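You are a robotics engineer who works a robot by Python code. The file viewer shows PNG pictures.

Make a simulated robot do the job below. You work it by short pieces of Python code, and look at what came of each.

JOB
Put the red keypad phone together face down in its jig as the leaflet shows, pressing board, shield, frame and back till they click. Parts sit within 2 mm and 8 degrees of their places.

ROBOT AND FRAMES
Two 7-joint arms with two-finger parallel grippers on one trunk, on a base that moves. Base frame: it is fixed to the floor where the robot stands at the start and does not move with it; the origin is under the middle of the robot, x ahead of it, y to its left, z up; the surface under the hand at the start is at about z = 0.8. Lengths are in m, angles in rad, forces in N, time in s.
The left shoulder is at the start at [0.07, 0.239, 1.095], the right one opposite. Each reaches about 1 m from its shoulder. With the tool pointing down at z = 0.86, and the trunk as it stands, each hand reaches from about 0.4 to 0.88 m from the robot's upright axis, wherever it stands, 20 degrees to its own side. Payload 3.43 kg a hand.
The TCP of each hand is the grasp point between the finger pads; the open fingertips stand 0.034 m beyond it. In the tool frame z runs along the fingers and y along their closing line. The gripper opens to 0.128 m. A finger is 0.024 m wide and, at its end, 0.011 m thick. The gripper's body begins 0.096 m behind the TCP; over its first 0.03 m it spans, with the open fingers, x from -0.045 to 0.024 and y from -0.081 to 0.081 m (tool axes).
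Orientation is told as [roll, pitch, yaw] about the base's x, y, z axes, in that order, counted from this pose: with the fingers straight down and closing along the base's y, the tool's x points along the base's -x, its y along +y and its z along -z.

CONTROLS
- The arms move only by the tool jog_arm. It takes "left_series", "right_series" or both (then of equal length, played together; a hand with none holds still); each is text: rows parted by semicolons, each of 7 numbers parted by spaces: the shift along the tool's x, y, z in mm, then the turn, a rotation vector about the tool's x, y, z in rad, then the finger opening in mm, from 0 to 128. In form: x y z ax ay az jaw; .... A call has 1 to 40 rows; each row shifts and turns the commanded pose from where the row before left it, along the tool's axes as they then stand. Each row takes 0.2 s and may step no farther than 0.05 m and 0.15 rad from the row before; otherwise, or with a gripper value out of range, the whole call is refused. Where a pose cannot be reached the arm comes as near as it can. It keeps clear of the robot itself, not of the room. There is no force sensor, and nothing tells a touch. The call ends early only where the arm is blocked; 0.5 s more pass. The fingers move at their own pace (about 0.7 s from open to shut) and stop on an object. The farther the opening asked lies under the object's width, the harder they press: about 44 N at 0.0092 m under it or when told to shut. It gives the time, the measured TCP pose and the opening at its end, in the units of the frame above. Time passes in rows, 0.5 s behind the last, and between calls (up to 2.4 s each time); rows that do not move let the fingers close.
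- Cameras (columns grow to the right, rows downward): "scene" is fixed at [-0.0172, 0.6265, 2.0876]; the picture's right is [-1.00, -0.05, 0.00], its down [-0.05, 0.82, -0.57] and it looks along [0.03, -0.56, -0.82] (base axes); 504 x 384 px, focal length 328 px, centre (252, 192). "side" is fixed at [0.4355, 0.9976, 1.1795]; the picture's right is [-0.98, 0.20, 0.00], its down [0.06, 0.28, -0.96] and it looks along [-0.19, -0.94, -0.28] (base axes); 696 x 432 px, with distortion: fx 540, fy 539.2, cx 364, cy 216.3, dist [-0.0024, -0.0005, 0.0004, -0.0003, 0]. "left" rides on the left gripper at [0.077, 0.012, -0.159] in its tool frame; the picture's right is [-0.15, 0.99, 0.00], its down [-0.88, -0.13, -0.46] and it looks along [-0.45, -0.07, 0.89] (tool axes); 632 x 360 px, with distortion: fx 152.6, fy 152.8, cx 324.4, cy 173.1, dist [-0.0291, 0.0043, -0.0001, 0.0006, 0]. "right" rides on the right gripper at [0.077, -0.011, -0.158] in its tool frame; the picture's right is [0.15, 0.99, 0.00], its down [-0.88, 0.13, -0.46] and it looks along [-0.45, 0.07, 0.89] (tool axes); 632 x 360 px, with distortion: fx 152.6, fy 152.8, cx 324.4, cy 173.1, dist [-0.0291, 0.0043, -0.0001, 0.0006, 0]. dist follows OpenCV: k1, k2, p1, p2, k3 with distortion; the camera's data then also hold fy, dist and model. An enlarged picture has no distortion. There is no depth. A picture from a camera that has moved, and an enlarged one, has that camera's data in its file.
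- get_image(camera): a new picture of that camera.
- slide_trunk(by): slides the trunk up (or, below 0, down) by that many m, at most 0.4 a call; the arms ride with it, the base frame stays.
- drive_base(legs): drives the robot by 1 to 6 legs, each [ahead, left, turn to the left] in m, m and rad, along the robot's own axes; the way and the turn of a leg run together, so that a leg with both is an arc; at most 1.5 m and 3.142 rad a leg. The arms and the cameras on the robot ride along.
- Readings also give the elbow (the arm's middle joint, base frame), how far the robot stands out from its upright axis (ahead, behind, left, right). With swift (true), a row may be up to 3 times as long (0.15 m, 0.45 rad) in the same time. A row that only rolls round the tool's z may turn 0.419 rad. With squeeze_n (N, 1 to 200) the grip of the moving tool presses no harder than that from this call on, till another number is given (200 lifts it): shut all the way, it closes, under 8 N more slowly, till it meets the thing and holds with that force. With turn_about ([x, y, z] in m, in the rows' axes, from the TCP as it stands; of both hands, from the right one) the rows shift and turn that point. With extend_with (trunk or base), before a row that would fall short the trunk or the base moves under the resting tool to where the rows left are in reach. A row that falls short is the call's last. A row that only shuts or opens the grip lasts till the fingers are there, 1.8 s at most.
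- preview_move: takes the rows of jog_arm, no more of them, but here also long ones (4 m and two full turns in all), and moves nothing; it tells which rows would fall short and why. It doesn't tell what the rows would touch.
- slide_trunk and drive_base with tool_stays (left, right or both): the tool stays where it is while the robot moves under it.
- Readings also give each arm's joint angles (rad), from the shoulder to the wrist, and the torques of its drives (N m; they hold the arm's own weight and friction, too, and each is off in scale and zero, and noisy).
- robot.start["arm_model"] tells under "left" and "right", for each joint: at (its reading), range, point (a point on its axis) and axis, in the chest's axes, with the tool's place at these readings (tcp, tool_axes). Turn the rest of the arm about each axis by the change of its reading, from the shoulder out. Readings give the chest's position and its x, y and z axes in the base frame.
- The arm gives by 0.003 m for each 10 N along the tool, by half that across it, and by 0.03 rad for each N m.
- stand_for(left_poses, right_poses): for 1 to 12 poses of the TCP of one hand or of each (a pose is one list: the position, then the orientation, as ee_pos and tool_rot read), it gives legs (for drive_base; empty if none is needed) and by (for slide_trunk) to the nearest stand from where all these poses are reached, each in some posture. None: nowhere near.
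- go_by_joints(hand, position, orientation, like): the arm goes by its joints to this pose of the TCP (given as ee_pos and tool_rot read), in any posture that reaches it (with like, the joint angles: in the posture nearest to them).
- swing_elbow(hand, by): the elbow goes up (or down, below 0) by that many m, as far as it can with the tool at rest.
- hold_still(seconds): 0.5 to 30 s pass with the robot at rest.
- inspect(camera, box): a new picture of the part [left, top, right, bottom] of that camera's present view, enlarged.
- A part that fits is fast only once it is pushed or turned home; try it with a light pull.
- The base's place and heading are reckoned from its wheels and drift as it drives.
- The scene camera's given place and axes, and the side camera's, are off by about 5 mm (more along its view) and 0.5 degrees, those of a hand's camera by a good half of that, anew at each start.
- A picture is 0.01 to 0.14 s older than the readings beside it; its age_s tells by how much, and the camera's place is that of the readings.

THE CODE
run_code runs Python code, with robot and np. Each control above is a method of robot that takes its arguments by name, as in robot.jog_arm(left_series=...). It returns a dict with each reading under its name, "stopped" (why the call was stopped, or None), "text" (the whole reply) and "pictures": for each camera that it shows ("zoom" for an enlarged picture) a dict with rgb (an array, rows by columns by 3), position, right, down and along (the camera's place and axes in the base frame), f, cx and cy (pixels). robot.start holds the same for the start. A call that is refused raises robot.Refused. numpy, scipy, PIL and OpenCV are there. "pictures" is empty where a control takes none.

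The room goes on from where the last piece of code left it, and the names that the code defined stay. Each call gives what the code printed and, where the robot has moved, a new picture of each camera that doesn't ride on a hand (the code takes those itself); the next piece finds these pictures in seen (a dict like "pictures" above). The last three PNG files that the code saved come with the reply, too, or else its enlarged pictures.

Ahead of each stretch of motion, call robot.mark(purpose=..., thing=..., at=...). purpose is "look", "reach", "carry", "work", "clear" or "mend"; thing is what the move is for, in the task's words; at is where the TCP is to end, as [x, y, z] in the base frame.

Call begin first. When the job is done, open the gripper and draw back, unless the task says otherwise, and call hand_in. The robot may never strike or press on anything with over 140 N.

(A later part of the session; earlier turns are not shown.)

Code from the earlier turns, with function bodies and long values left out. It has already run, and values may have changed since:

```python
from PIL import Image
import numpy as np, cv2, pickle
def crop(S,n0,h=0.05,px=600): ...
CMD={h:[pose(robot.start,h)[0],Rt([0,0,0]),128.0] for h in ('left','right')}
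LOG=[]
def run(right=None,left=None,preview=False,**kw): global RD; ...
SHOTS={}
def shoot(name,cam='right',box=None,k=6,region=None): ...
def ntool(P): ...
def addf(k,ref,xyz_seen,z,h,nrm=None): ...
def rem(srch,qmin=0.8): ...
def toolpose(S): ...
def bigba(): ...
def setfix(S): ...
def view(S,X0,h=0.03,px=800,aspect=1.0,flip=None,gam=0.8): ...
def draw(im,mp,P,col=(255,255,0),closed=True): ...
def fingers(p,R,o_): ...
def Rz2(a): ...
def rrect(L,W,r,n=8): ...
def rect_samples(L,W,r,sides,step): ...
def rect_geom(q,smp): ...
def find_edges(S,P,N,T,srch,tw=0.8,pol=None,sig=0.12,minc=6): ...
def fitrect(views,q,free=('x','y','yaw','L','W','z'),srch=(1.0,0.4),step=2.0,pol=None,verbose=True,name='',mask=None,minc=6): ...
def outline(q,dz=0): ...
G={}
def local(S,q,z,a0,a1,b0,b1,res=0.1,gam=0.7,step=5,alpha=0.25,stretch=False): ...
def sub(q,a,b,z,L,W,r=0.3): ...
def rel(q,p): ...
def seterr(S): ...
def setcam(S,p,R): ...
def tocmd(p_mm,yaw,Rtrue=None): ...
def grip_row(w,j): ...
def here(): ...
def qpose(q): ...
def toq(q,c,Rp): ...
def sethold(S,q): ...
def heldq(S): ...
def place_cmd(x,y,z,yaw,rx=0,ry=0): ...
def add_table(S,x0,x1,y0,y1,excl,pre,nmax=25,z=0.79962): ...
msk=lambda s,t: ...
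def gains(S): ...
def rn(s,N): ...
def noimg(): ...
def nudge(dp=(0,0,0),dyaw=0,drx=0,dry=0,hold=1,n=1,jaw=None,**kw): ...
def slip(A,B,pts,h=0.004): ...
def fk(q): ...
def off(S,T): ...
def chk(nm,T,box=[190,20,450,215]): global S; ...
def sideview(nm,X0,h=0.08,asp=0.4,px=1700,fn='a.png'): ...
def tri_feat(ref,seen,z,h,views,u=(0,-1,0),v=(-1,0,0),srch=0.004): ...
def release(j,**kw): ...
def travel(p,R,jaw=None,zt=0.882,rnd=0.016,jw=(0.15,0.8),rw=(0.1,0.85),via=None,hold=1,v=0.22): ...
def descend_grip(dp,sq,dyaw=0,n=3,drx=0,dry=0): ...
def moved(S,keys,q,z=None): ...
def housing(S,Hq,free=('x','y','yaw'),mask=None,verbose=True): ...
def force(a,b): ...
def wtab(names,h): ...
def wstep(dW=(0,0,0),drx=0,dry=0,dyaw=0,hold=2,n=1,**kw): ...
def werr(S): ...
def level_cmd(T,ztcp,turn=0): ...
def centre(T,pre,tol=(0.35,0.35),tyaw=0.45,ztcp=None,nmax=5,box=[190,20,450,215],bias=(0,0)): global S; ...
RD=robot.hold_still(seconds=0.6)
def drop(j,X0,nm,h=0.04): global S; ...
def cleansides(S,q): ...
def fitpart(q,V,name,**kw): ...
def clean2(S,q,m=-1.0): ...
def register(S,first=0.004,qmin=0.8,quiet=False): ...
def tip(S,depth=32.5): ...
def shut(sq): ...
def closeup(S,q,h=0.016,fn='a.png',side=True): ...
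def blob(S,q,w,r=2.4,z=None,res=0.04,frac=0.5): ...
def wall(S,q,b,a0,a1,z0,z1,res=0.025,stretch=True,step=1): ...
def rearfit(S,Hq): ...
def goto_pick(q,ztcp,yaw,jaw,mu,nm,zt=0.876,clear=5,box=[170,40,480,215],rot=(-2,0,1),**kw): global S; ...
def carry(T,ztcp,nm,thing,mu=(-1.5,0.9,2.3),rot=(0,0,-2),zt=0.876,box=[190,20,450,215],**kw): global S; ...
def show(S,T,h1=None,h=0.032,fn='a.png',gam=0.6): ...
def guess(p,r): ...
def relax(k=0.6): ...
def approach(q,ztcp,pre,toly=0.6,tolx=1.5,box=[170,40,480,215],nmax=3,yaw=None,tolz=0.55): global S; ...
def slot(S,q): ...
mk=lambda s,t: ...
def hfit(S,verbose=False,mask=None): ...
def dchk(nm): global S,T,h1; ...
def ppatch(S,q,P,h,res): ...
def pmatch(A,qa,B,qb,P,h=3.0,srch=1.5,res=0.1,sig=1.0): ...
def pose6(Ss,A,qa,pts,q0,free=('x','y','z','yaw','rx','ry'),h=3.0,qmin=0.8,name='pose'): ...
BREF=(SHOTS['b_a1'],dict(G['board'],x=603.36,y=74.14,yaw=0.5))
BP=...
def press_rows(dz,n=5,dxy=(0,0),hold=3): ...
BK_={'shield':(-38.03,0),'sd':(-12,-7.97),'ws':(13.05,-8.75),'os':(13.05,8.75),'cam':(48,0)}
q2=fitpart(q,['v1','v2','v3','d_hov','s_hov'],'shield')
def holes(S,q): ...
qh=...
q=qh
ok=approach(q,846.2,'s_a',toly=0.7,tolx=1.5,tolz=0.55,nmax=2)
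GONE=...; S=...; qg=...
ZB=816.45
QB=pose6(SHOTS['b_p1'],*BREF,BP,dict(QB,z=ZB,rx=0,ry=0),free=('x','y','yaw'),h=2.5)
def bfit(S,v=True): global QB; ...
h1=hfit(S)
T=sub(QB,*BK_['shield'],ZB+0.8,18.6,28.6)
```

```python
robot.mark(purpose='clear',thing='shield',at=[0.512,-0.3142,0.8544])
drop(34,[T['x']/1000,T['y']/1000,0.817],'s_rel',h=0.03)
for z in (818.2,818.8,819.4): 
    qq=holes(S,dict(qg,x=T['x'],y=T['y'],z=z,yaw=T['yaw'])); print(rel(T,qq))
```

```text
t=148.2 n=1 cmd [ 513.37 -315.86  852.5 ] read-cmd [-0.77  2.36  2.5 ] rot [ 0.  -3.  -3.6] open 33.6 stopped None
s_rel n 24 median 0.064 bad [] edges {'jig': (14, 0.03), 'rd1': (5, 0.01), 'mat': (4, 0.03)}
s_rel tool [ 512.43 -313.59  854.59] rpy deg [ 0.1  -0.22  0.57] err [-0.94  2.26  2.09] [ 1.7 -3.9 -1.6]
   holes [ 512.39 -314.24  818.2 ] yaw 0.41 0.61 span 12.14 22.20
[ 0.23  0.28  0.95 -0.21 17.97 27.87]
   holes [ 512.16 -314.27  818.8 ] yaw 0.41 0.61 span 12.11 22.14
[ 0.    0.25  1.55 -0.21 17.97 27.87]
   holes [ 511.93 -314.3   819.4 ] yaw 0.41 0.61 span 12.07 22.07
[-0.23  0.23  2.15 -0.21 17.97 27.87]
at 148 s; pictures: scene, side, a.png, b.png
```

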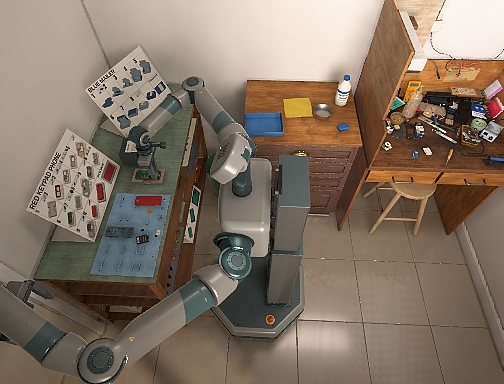

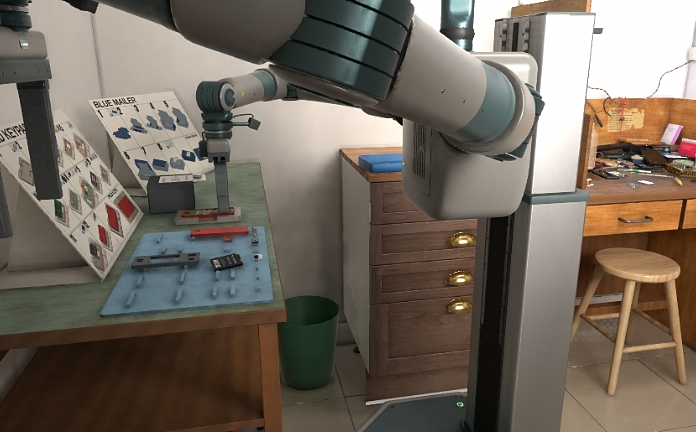

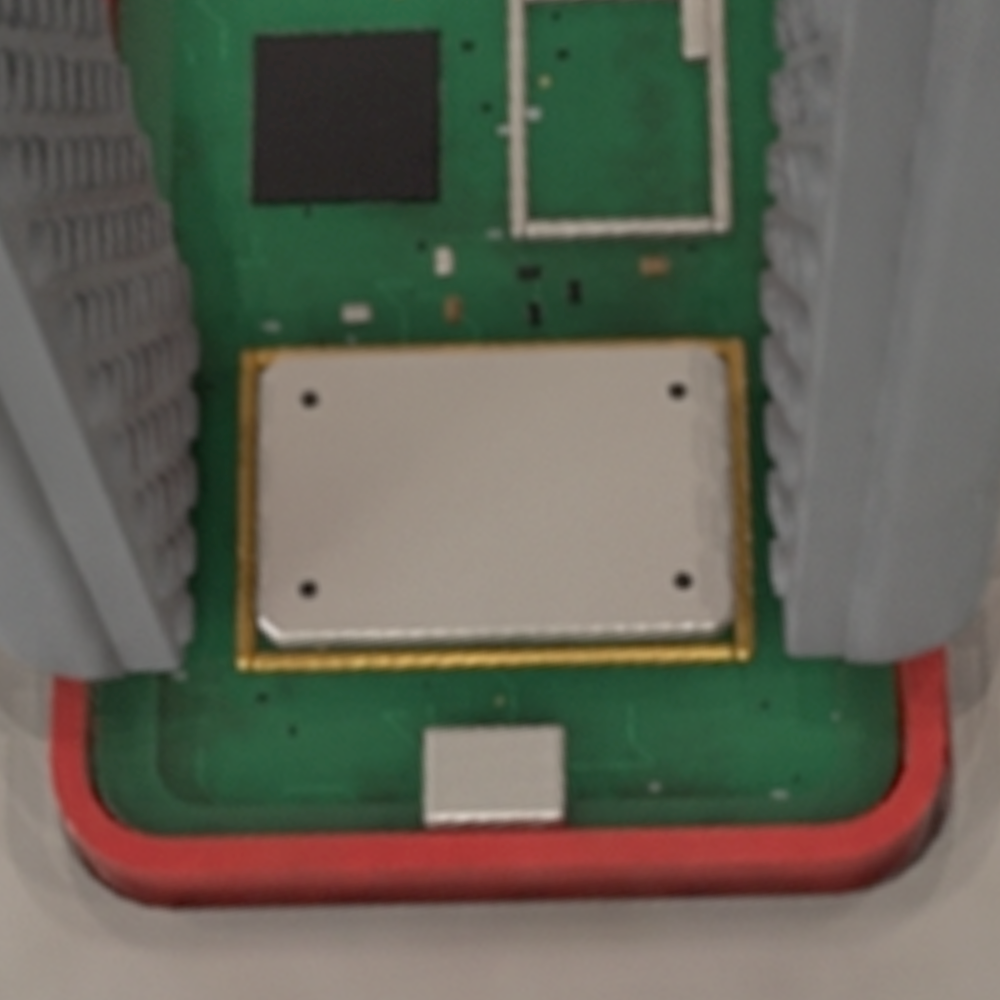

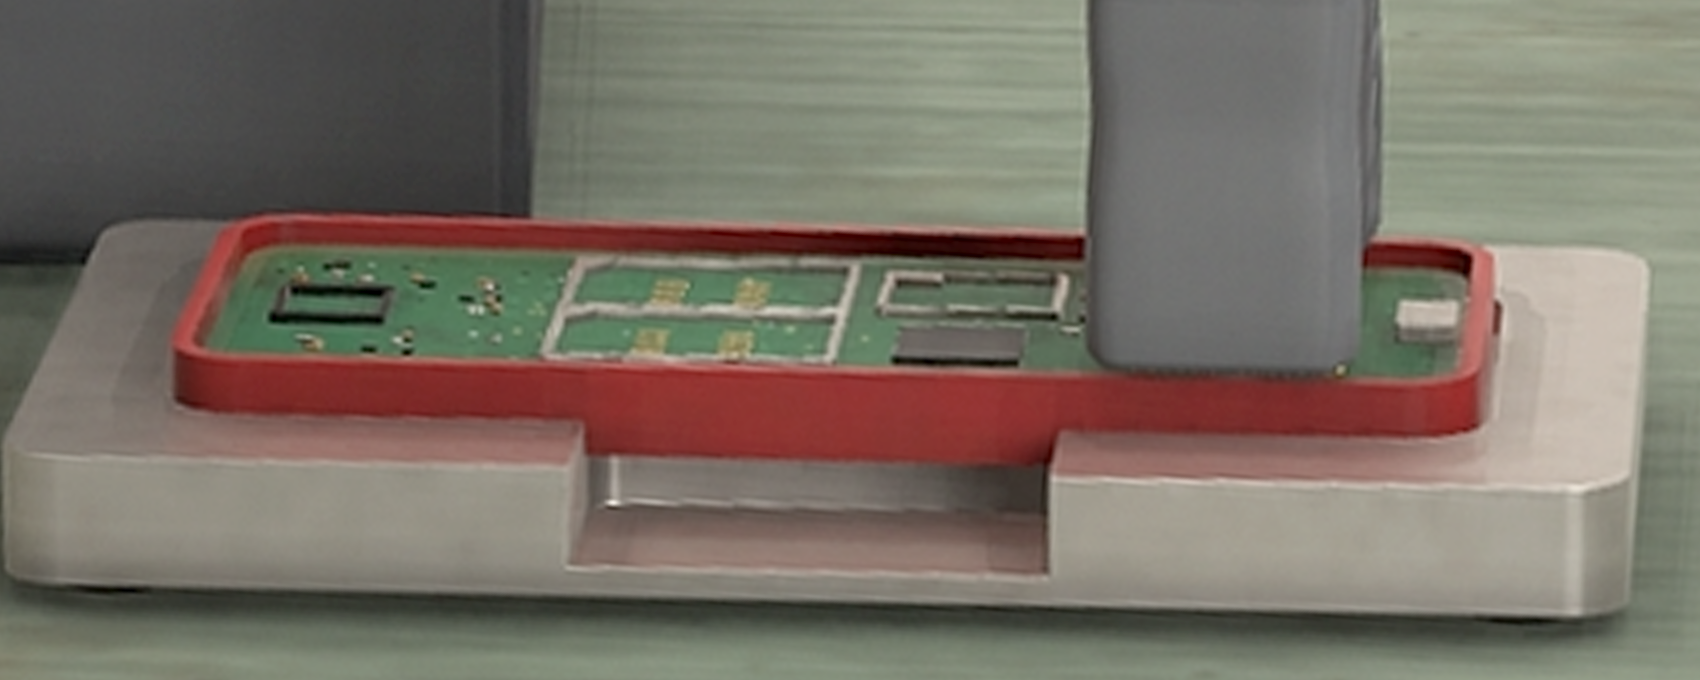

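```python
robot.mark(purpose='work',thing='shield',at=[0.512,-0.3142,0.8525])
RD0=RD
p,R,j=CMD['right']; p1=p+[0.0003,-0.0003,0.0025]
w=[(p1,R,j),(p1,R,0)]
for a in (0.5-0.5*np.cos(np.pi*np.arange(1,6)/5)): w.append((p1+[0,0,-0.0098*a],R,0))
w+=[w[-1]]*3
run(right=w,squeeze_n=10)
print(force(RD0,RD))
S=shoot('s_p1',box=[180,10,460,215]); register(S,0.003)
im,mp,inv=view(S,[0.512,-0.3145,0.817],0.03,900,1.0); Image.fromarray(im).save('a.png')
sideview('sd',[0.515,-0.314,0.817],h=0.04,fn='b.png');
```

```text
t=151.9 n=10 cmd [ 513.67 -316.16  845.2 ] read-cmd [-0.77  2.26  8.3 ] rot [-3.   2.  -2.6] open 0.4 stopped None
[-1.4 -2.  14.3]
s_p1 n 26 median 0.067 bad [] edges {'jig': (17, 0.03), 'rd1': (4, 0.08), 'mat': (5, 0.04)}
s_p1 tool [ 513.21 -313.39  853.35] rpy deg [-0.02 -0.03  0.56] err [-0.46  2.77  8.15] [-0.3 -0.6 -1.8]
at 152 s; pictures: scene, side, a.png, b.png
```

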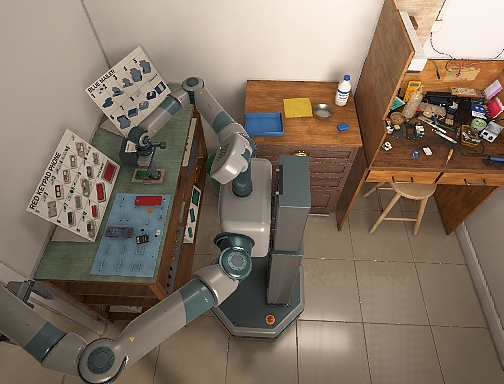

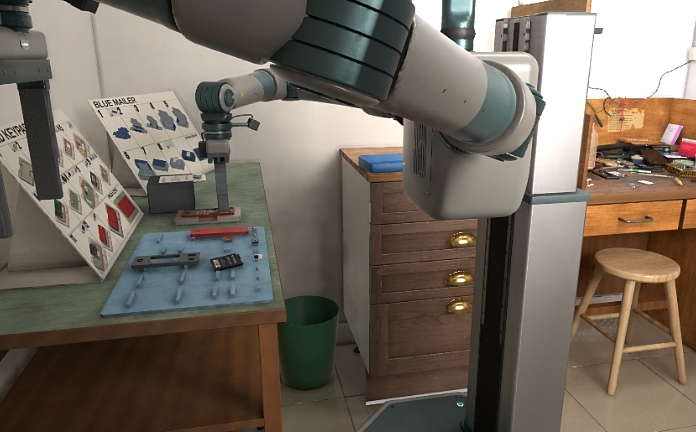

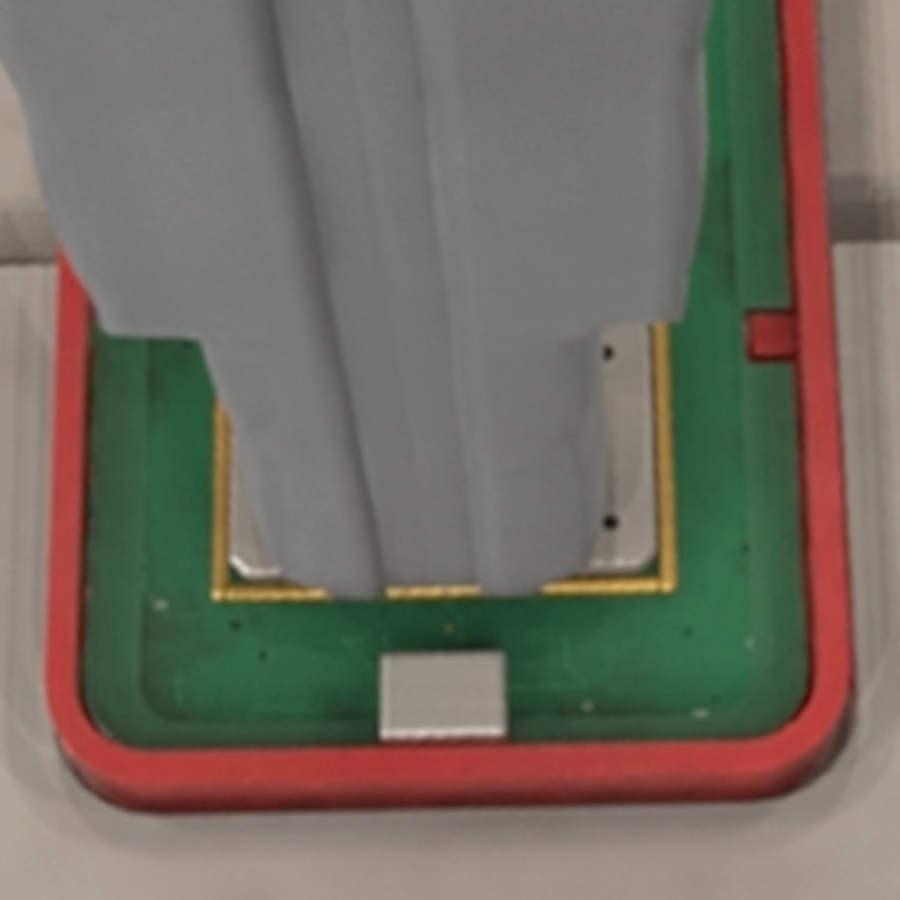

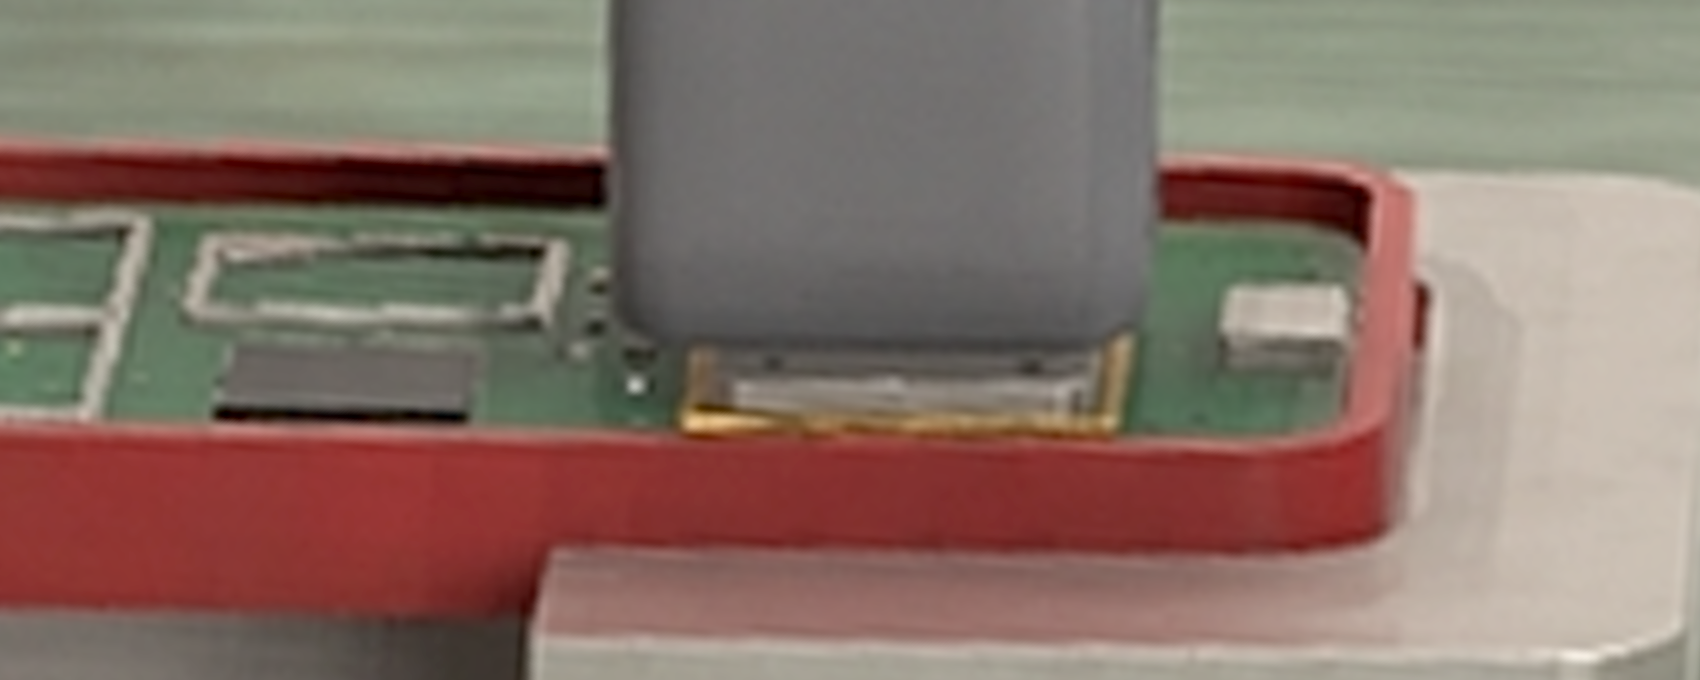

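```python
for nm in ['s_rel','s_p1']:
    Sx=SHOTS[nm]; bfit(Sx); hfit(Sx); Tq=sub(QB,*BK_['shield'],818.45,18,28)
    for a,b in ((6,-11),(-6,-11)):
        c=blob(Sx,sub(Tq,a,b,818.45,1,1),(-1,-1,-1),r=0.9,frac=0.6); print(nm,np.round(rel(Tq,dict(Tq,x=c[0],y=c[1]))[:2]-[a,b],2))
Tq=sub(QB,*BK_['shield'],818.45,18,28)
Image.fromarray(np.hstack([local(SHOTS[nm],Tq,818.45,-14,12,-17,17,res=0.04,alpha=0.15,step=2) for nm in ['s_rel','s_p1']])).save('a.png')
Sd=SHOTS['sd']; im,mp,inv=view(Sd,[0.512,-0.310,0.818],0.022,1400,0.45)
draw(im,mp,outline(dict(Tq,r=1.5)),(0,255,0)); draw(im,mp,outline(dict(Tq,z=ZB+0.8,L=20.4,W=30.4)),(255,0,255)); Image.fromarray(im).save('b.png')
```

```text
board 15 rms 0.055 x=550.16 y=-313.87 z=816.45 yaw=0.40 rx=0.00 ry=0.00
   housing 549.94 (549.86) -313.96 yaw 0.51
s_rel [ 0.22 -0.2 ]
s_rel [ 0.11 -0.24]
Traceback (most recent call last):
  File "code113", line 8, in bfit
    QB=pose6(S,*BREF,BP,dict(QB,z=ZB,rx=0,ry=0),free=('x','y','yaw'),h=2.5,name='   board'); return QB
  File "code108", line 25, in pose6
    v0=np.array([q[k] for k in free],float); s=least_squares(lambda v:np.r_[res(v),(v-v0)*0.002],v0,loss='soft_l1',f_scale=0.05); q.update(zip(free,map(float,s.x)))
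                                               ~~~~~~~~~~~~~^^^^^^^^^^^^^^^^^^^^^^^^^^^^^^^^^^^^^^^^^^^^^^^^^^^^^^^^^^^^^^^^^^^^
  File "code108", line 25, in <lambda>
    v0=np.array([q[k] for k in free],float); s=least_squares(lambda v:np.r_[res(v),(v-v0)*0.002],v0,loss='soft_l1',f_scale=0.05); q.update(zip(free,map(float,s.x)))
                                                                            ~~~^^^
  File "code108", line 24, in res
    return np.concatenate([(S_.n(c+Rp@P)-n)*np.linalg.norm(c+Rp@P-S_.t)*1000 for S_,P,n in O])
           ~~~~~~~~~~~~~~^^^^^^^^^^^^^^^^^^^^^^^^^^^^^^^^^^^^^^^^^^^^^^^^^^^^^^^^^^^^^^^^^^^^^
ValueError: need at least one array to concatenate
at 152 s; pictures: none, as the robot has not moved
```

```python
BP+=[(-52,13,0),(-56,-12,0),(-50,-13,0),(-49,17,0),(-30,-21,0)]
for nm in ['s_rel','s_p1']:
    Sx=SHOTS[nm]; hh=hfit(Sx); Tq=sub(hh,-37.83,0.08,818.45,18,28)
    for a,b in ((6,-11),(-6,-11)):
        c=blob(Sx,sub(Tq,a,b,818.45,1,1),(-1,-1,-1),r=0.9,frac=0.6); print(nm,np.round(rel(Tq,dict(Tq,x=c[0],y=c[1]))[:2]-[a,b],2))
Image.fromarray(np.hstack([local(SHOTS[nm],Tq,818.45,-14,12,-17,17,res=0.04,alpha=0.15,step=2) for nm in ['s_rel','s_p1']])).save('a.png')
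Sd=SHOTS['sd']; im,mp,inv=view(Sd,[0.512,-0.310,0.818],0.022,1400,0.45)
draw(im,mp,outline(dict(Tq,r=1.5)),(0,255,0)); draw(im,mp,outline(dict(Tq,z=ZB+0.8,L=20.4,W=30.4)),(255,0,255)); Image.fromarray(im).save('b.png')
```

```text
housing 549.94 (549.86) -313.96 yaw 0.51
s_rel [ 0.26 -0.12]
s_rel [ 0.15 -0.14]
   housing 549.94 (549.88) -313.82 yaw 0.62
s_p1 [ 0.   -0.04]
s_p1 [0.03 0.15]
at 152 s; pictures: a.png, b.png
```

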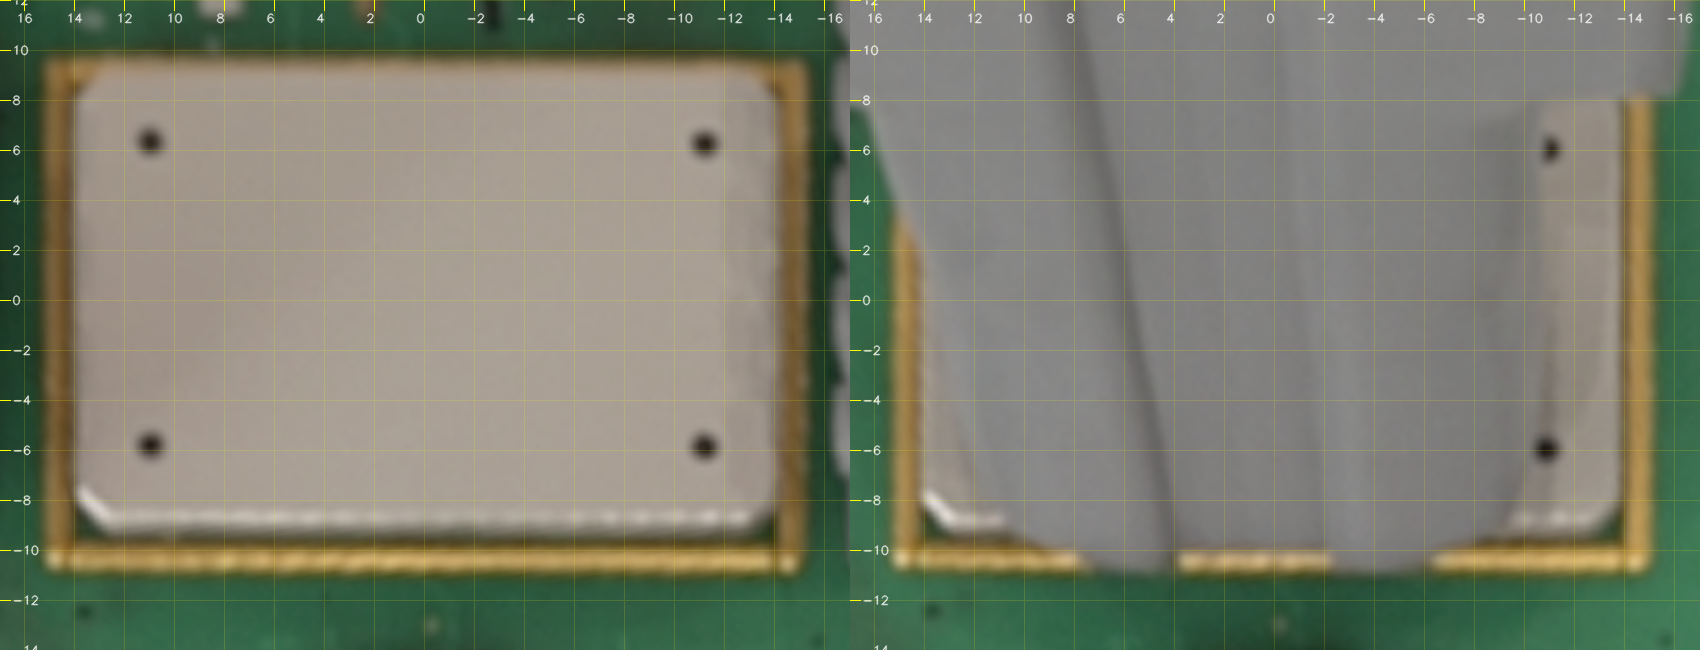

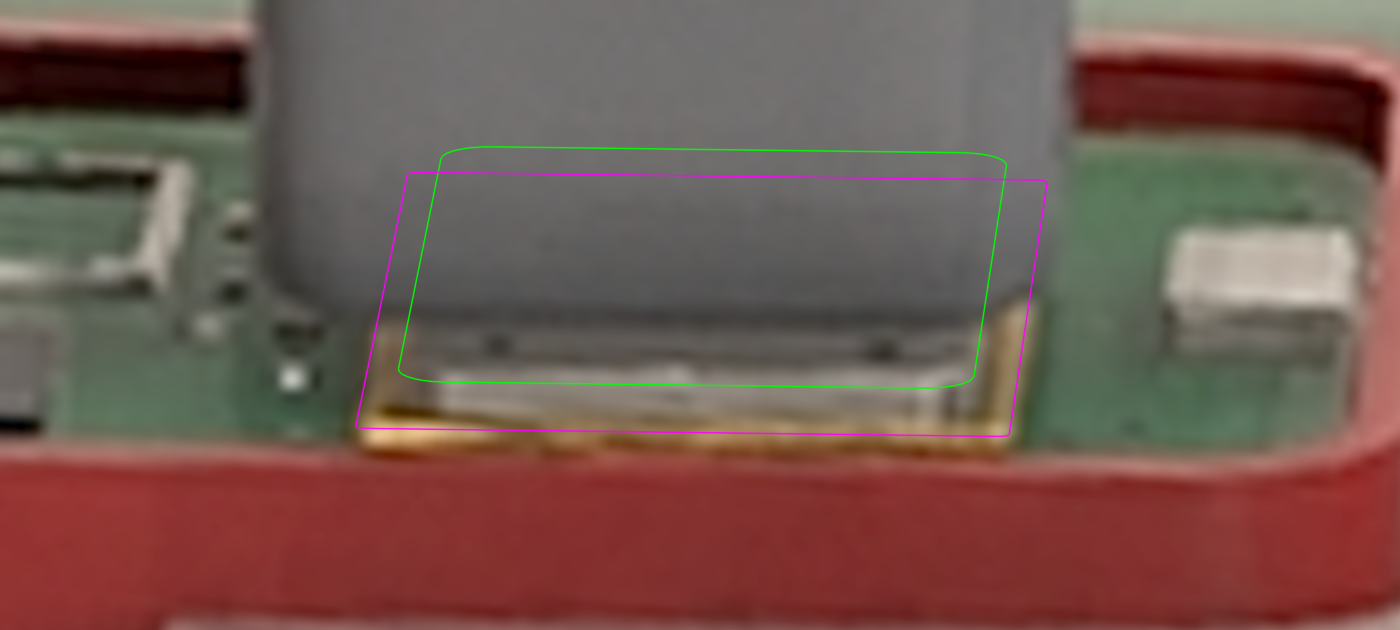

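```python
run(right=press_rows(-4.2,n=3))
print(force(RD0,RD))
S=shoot('s_p2',box=[180,10,460,215]); register(S,0.003)
hh=hfit(S); Tq=sub(hh,-37.83,0.08,818.45,18,28)
for a,b in ((6,-11),(-6,-11)):
    c=blob(S,sub(Tq,a,b,818.45,1,1),(-1,-1,-1),r=0.9,frac=0.6); print(np.round(rel(Tq,dict(Tq,x=c[0],y=c[1]))[:2]-[a,b],2))
im0,_,_=view(SHOTS['sd'],[0.512,-0.310,0.818],0.022,1400,0.35)
Sd,_,_,_=sideview('sd',[0.515,-0.314,0.817],h=0.04,fn='b.png'); im,mp,inv=view(Sd,[0.512,-0.310,0.818],0.022,1400,0.35); Image.fromarray(np.vstack([im0,im])).save('b.png')
```

```text
t=153.2 n=6 cmd [ 513.67 -316.16  841.  ] read-cmd [-0.67  2.46 12.3 ] rot [-5.   1.9 -2.6] open 0.4 stopped None
[-2.8 -3.3 23.3]
s_p2 n 26 median 0.066 bad [] edges {'jig': (17, 0.03), 'rd1': (4, 0.08), 'mat': (5, 0.04)}
s_p2 tool [ 513.27 -313.26  853.2 ] rpy deg [-0.08 -0.08  0.54] err [-0.39  2.9  12.2 ] [-1.3 -1.4 -2.1]
   housing 549.94 (549.90) -313.83 yaw 0.60
[0.07 0.05]
[0.09 0.25]
at 153 s; pictures: scene, side, b.png
```

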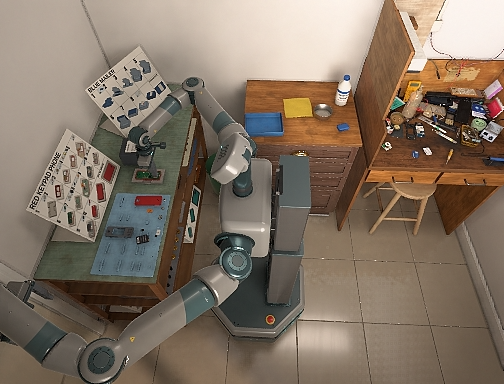

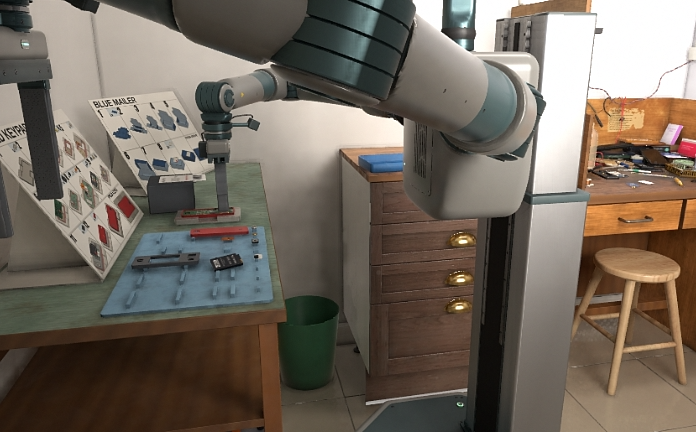

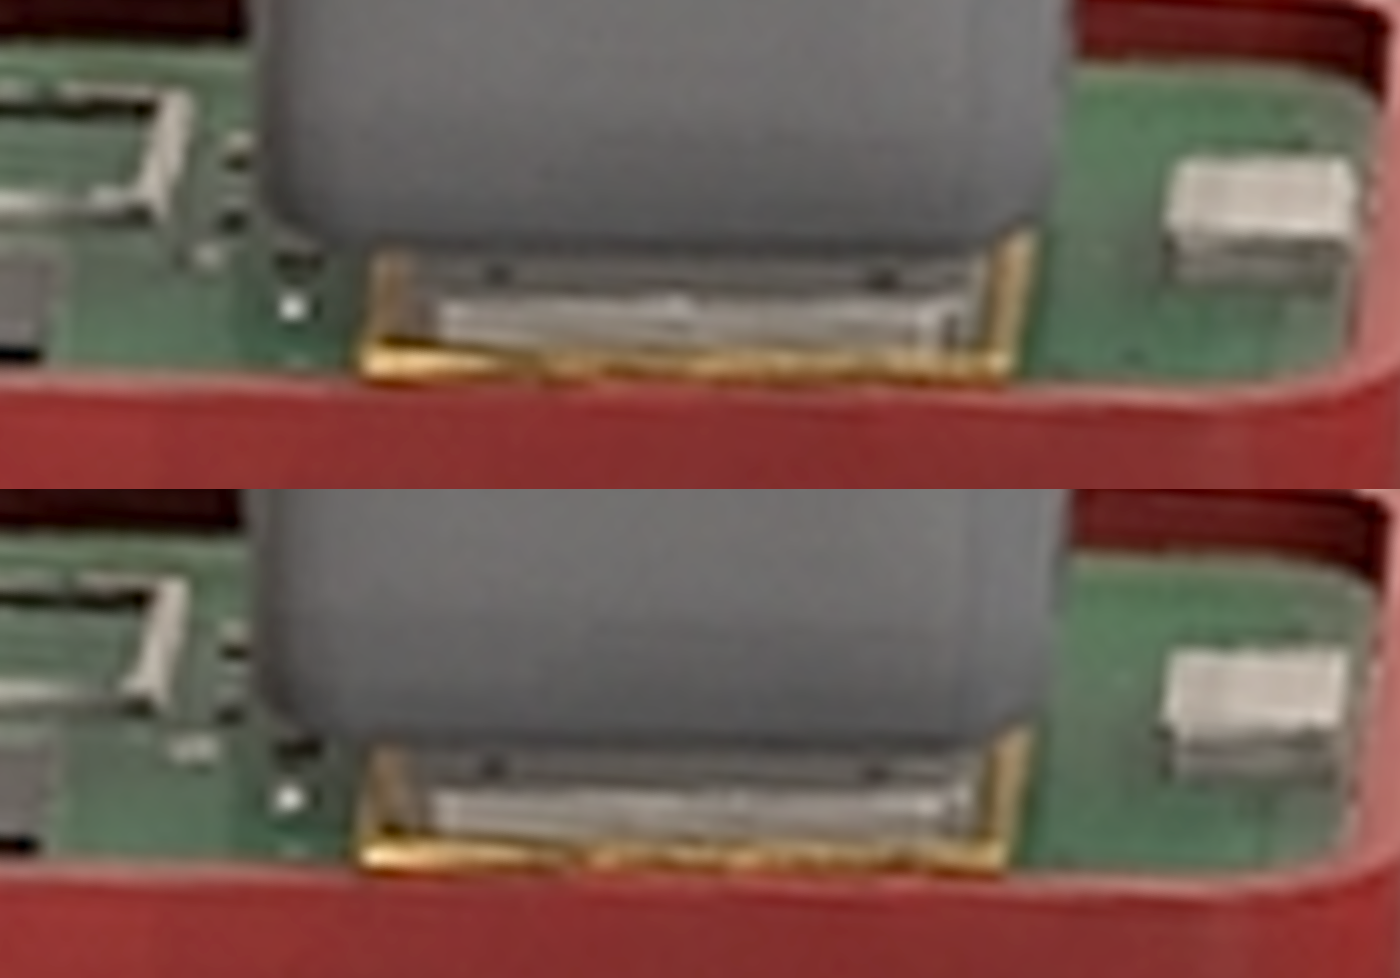

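```python
SHOTS['sd_s2']=SHOTS['sd']
q=G['cam']
robot.mark(purpose='reach',thing='camera module',at=[q['x']/1000,q['y']/1000,0.847])
goto_pick(dict(q,x=q['x']-1.0),847.0,0.5,15,(-0.2,1.2,1.9),'c_hov',clear=4)
print(tip(S)); q2=fitpart(q,['v1','v2','m_hov','m_a1','c_hov'],'cam',free=('x','y','L','W','z','yaw')); closeup(S,q2,h=0.016)
im0,_,_=view(SHOTS['sd_s2'],[0.512,-0.310,0.818],0.022,1400,0.35)
Sd,_,_,_=sideview('sd',[0.515,-0.314,0.817],h=0.04,fn='b.png'); im,mp,inv=view(Sd,[0.512,-0.310,0.818],0.022,1400,0.35); Image.fromarray(np.vstack([im0,im])).save('b.png')
```

```text
t=157.1 n=17 cmd [440.08   8.66 849.1 ] read-cmd [-1.68  3.14  2.7 ] rot [ 1.   3.  -1.7] open 15.1 stopped None
c_hov n 9 median 0.104 bad ['cam', 't7'] edges {'pw': (6, 0.09), 'rk1': (6, 0.13), 'rk2': (12, 0.05), 'mat': (17, 0.02)}
c_hov tool [440.11  11.38 851.19] rpy deg [ 0.21 -0.02  0.38] err [0.03 2.72 2.09] [ 1.8 -0.3 -1.1]
(array([440.1168,  11.4995, 818.6861]), np.float64(851.1858758208169))
cam x=440.87 y=9.83 yaw=0.84 L=8.33 W=8.24 r=1.00 z=815.04  | v1 F6:+0.00 B6:+0.04 L6:+0.02 | v2 B6:-0.04 R6:+0.00 | m_hov F6:-0.02 R6:-0.02 | m_a1 F6:-0.02 R6:+0.01 | c_hov F6:+0.05 L6:-0.02
at 157 s; pictures: scene, side, a.png, b.png
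```

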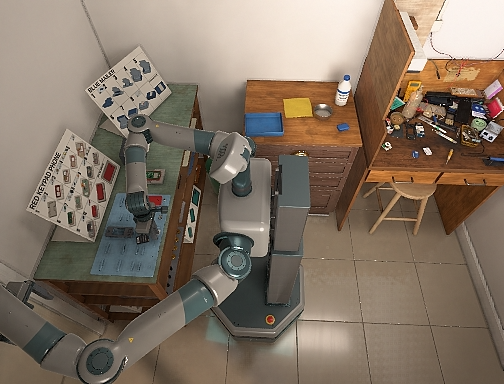

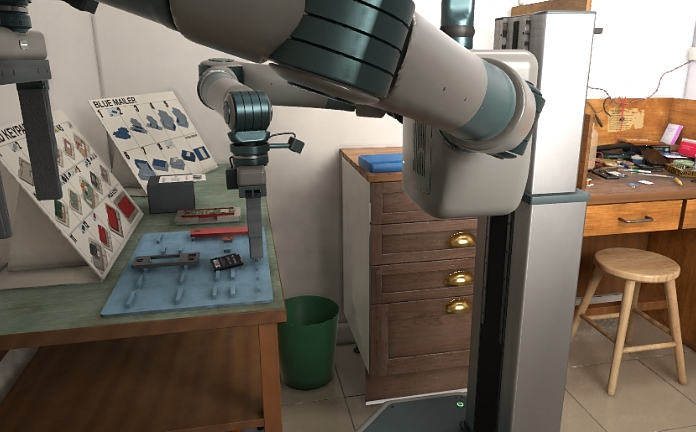

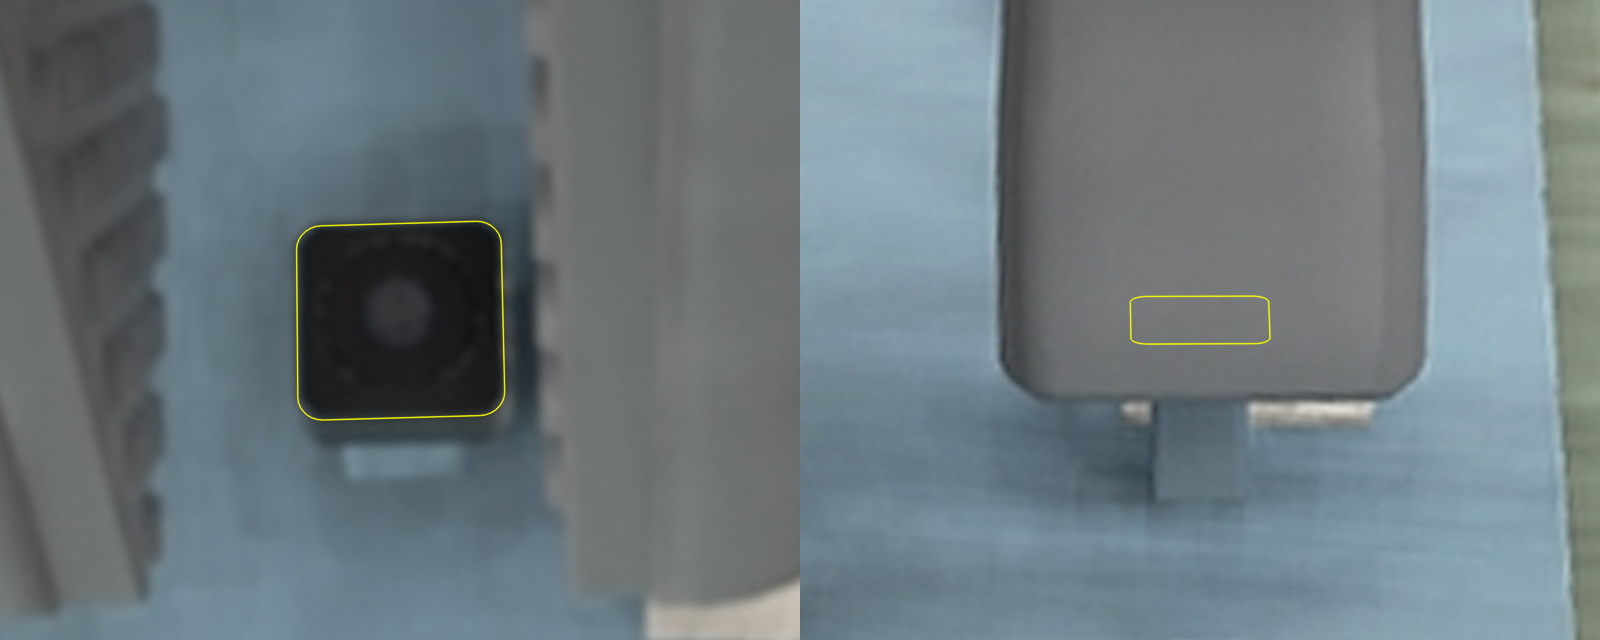

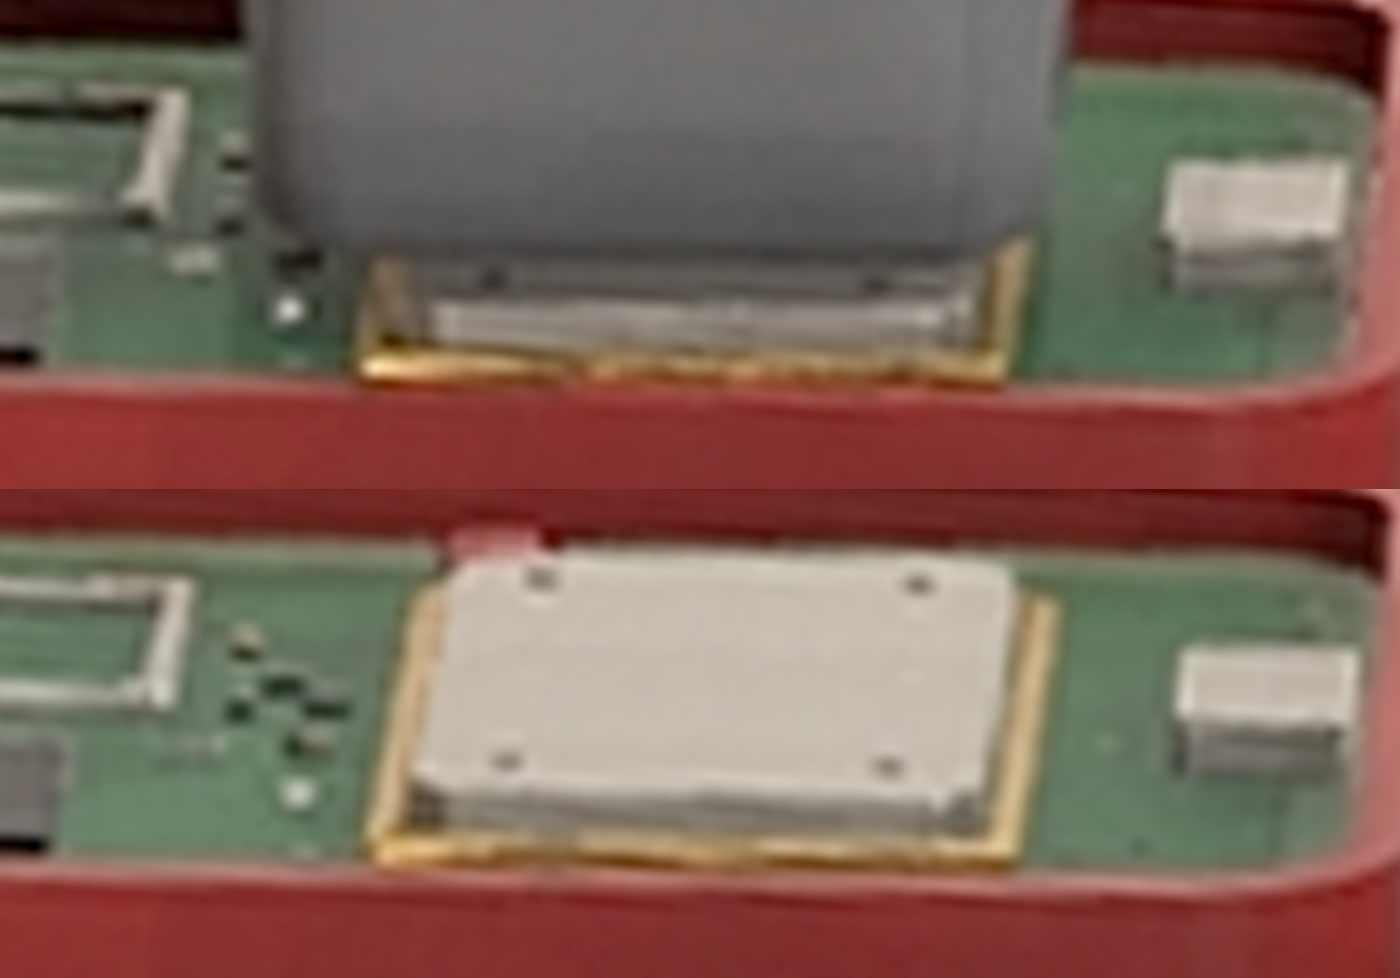

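```python
GONE|={'cam'}
q=dict(q2,yaw=0.5,z=815.0,L=8.35,W=8.35)
def lensb(S,q): 
    c=blob(S,dict(q,z=q['z']+0.6),(1,0.6,1),r=2.3); return dict(q,x=c[0],y=c[1])
for v in ['v1','v2','m_hov','m_a1','c_hov']: print(v,rel(q,lensb(SHOTS[v],q)))
ok=approach(dict(q,x=q['x']-1),847.0,'c_a',toly=0.55,tolx=1.6,tolz=0.6,nmax=2); print(ok)
qa=lensb(S,q); print(rel(q,qa),tip(S))
if ok:
    shut(1.5)
    S=shoot('c_grip'); register(S,0.003)
    qg=lensb(S,qa); print(rel(qa,qg))
closeup(S,q,h=0.016)
```

```text
v1 [-0.45  0.32  0.    0.    8.35  8.35]
v2 [-0.1   0.09  0.    0.    8.35  8.35]
m_hov [0.02 0.01 0.   0.   8.35 8.35]
m_a1 [0.08 0.04 0.   0.   8.35 8.35]
c_hov [0.17 0.01 0.   0.   8.35 8.35]
   to go (tool x,y) [ 0.26 -1.67] z -4.19 yaw 0.00
t=158.4 n=6 cmd [439.97   7.9  844.99] read-cmd [-2.27  2.4   2.81] rot [ 1.   3.  -1.7] open 15.1 stopped None
c_a0 n 7 median 0.059 bad [] edges {'pw': (6, 0.04), 'rk1': (6, 0.11), 'rk2': (12, 0.04), 'mat': (14, 0.03)}
c_a0 tool [439.69   9.66 846.76] rpy deg [0.2  0.05 0.35] err [-0.28  1.76  1.77] [ 1.6  0.8 -1.6]
   to go (tool x,y) [-0.21  0.05] z 0.24 yaw 0.00
True
[ 0.19 -0.04  0.    0.    8.35  8.35] (array([439.6671,   9.7757, 814.2644]), np.float64(846.7641386454641))
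t=159.2 n=1 cmd [439.97   7.9  844.99] read-cmd [-2.37  2.9   3.11] rot [-1.   5.  -1.7] open 7.9 stopped None
c_grip n 7 median 0.061 bad [] edges {'pw': (6, 0.09), 'rk1': (8, 0.04), 'rk2': (13, 0.04), 'mat': (15, 0.02)}
c_grip tool [439.39  10.48 847.29] rpy deg [0.12 0.15 0.37] err [-0.58  2.58  2.3 ] [ 0.2  2.7 -1.3]
[0.64 1.12 0.   0.   8.35 8.35]
at 159 s; pictures: scene, side, a.png
```

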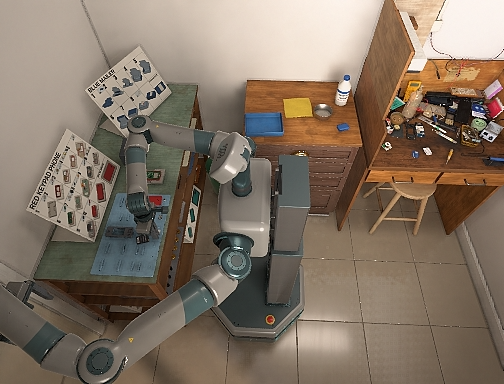

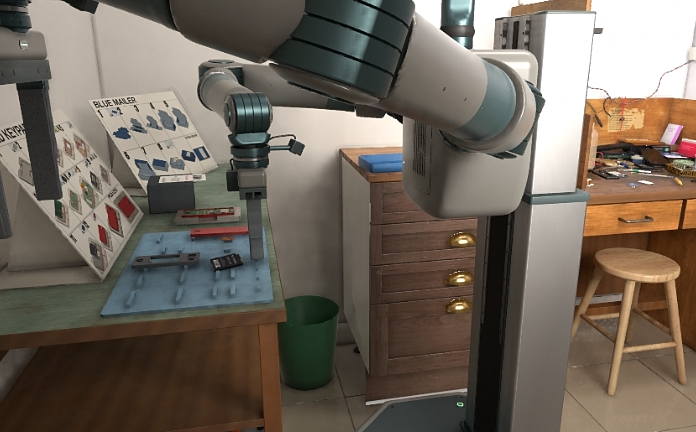

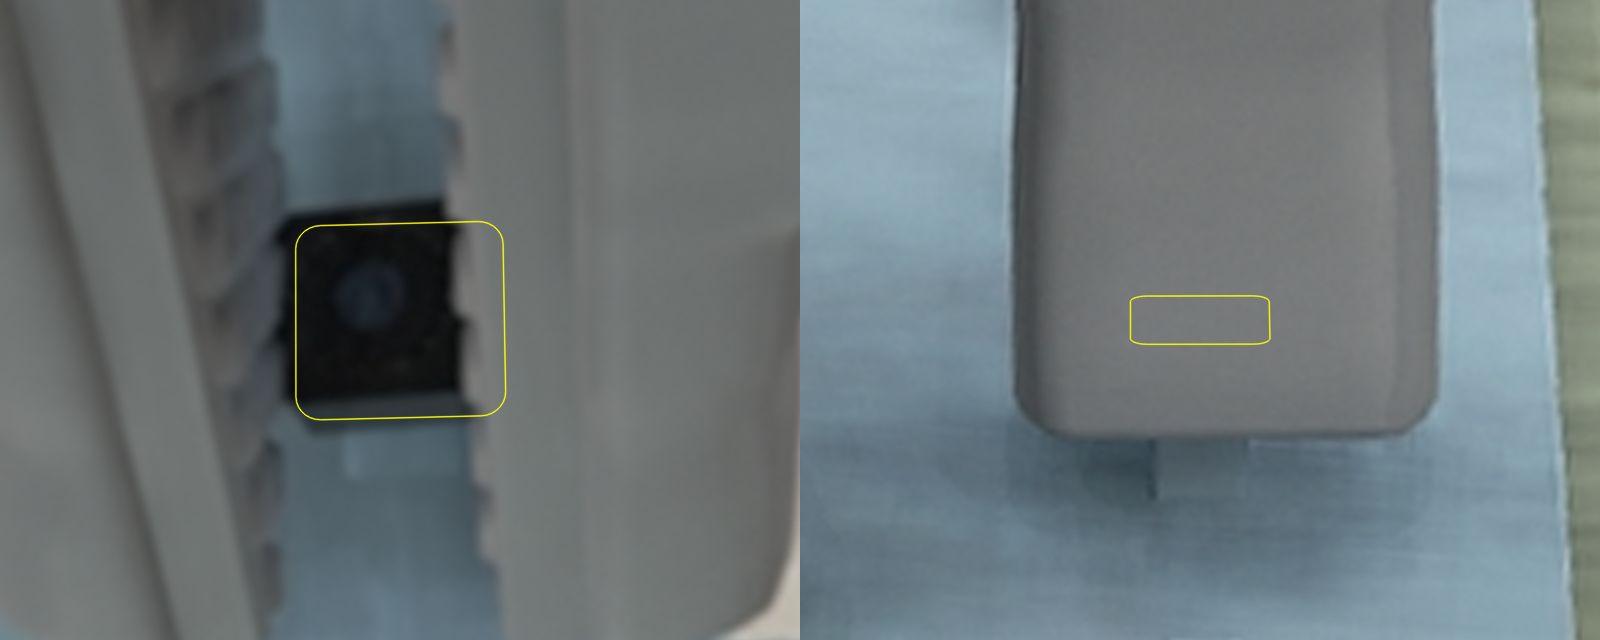

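```python
for c,R,j,r in LOG:
    if j==0 and 0.002<r['right_opening']<0.016: print(r['t'],round(r['right_opening']*1000,2),end=' | ')
print()
S2=shoot('c_grip2'); register(S2,0.003)
ims=[]
for Sx in (SHOTS['c_a0'],S,S2):
    im=local(Sx,q,815.0,-8,8,-7,7,res=0.025,gam=0.4,alpha=0.12,step=1); ims.append(im)
Image.fromarray(np.hstack(ims)).save('a.png')
for Sx in (SHOTS['c_a0'],S,S2):
    for sd,pol in (('F',(1,1,1)),('B',(1,1,1))):
        f=fitrect([(Sx,sd)],dict(q,x=q['x']+(0 if Sx.name=='c_a0' else 0.75),y=q['y']+(0 if Sx.name=='c_a0' else 1.3),W=7.6),free=('x','yaw'),pol=pol,srch=(0.5,0.3),step=0.5,name=sd,minc=3)
```

```text
64.5 8.6 | 68.6 8.6 | 76.1 6.8 | 77.5 6.9 | 82.1 6.9 | 83.2 6.9 | 84.3 6.9 | 93.1 14.4 | 98.0 14.4 | 99.1 14.4 | 100.2 14.4 | 101.3 14.4 | 159.2 7.9 | 
c_grip2 n 7 median 0.060 bad [] edges {'pw': (6, 0.08), 'rk1': (7, 0.04), 'rk2': (13, 0.04), 'mat': (16, 0.03)}
c_grip2 tool [439.39  10.49 847.28] rpy deg [0.12 0.15 0.37] err [-0.58  2.58  2.28] [ 0.1  2.6 -1.3]
F x=440.97 y=9.83 yaw=0.95 L=8.35 W=7.60 r=1.00 z=815.00  | c_a0 F11:-0.00
B x=441.00 y=9.83 yaw=1.00 L=8.35 W=7.60 r=1.00 z=815.00  | c_a0 B11:+0.00
F x=441.67 y=11.13 yaw=5.07 L=8.35 W=7.60 r=1.00 z=815.00  | c_grip F11:-0.00
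B x=441.68 y=11.13 yaw=4.06 L=8.35 W=7.60 r=1.00 z=815.00  | c_grip B11:+0.00
F x=441.66 y=11.13 yaw=5.06 L=8.35 W=7.60 r=1.00 z=815.00  | c_grip2 F11:+0.00
B x=441.68 y=11.13 yaw=4.15 L=8.35 W=7.60 r=1.00 z=815.00  | c_grip2 B11:+0.00
at 159 s; pictures: a.png
```

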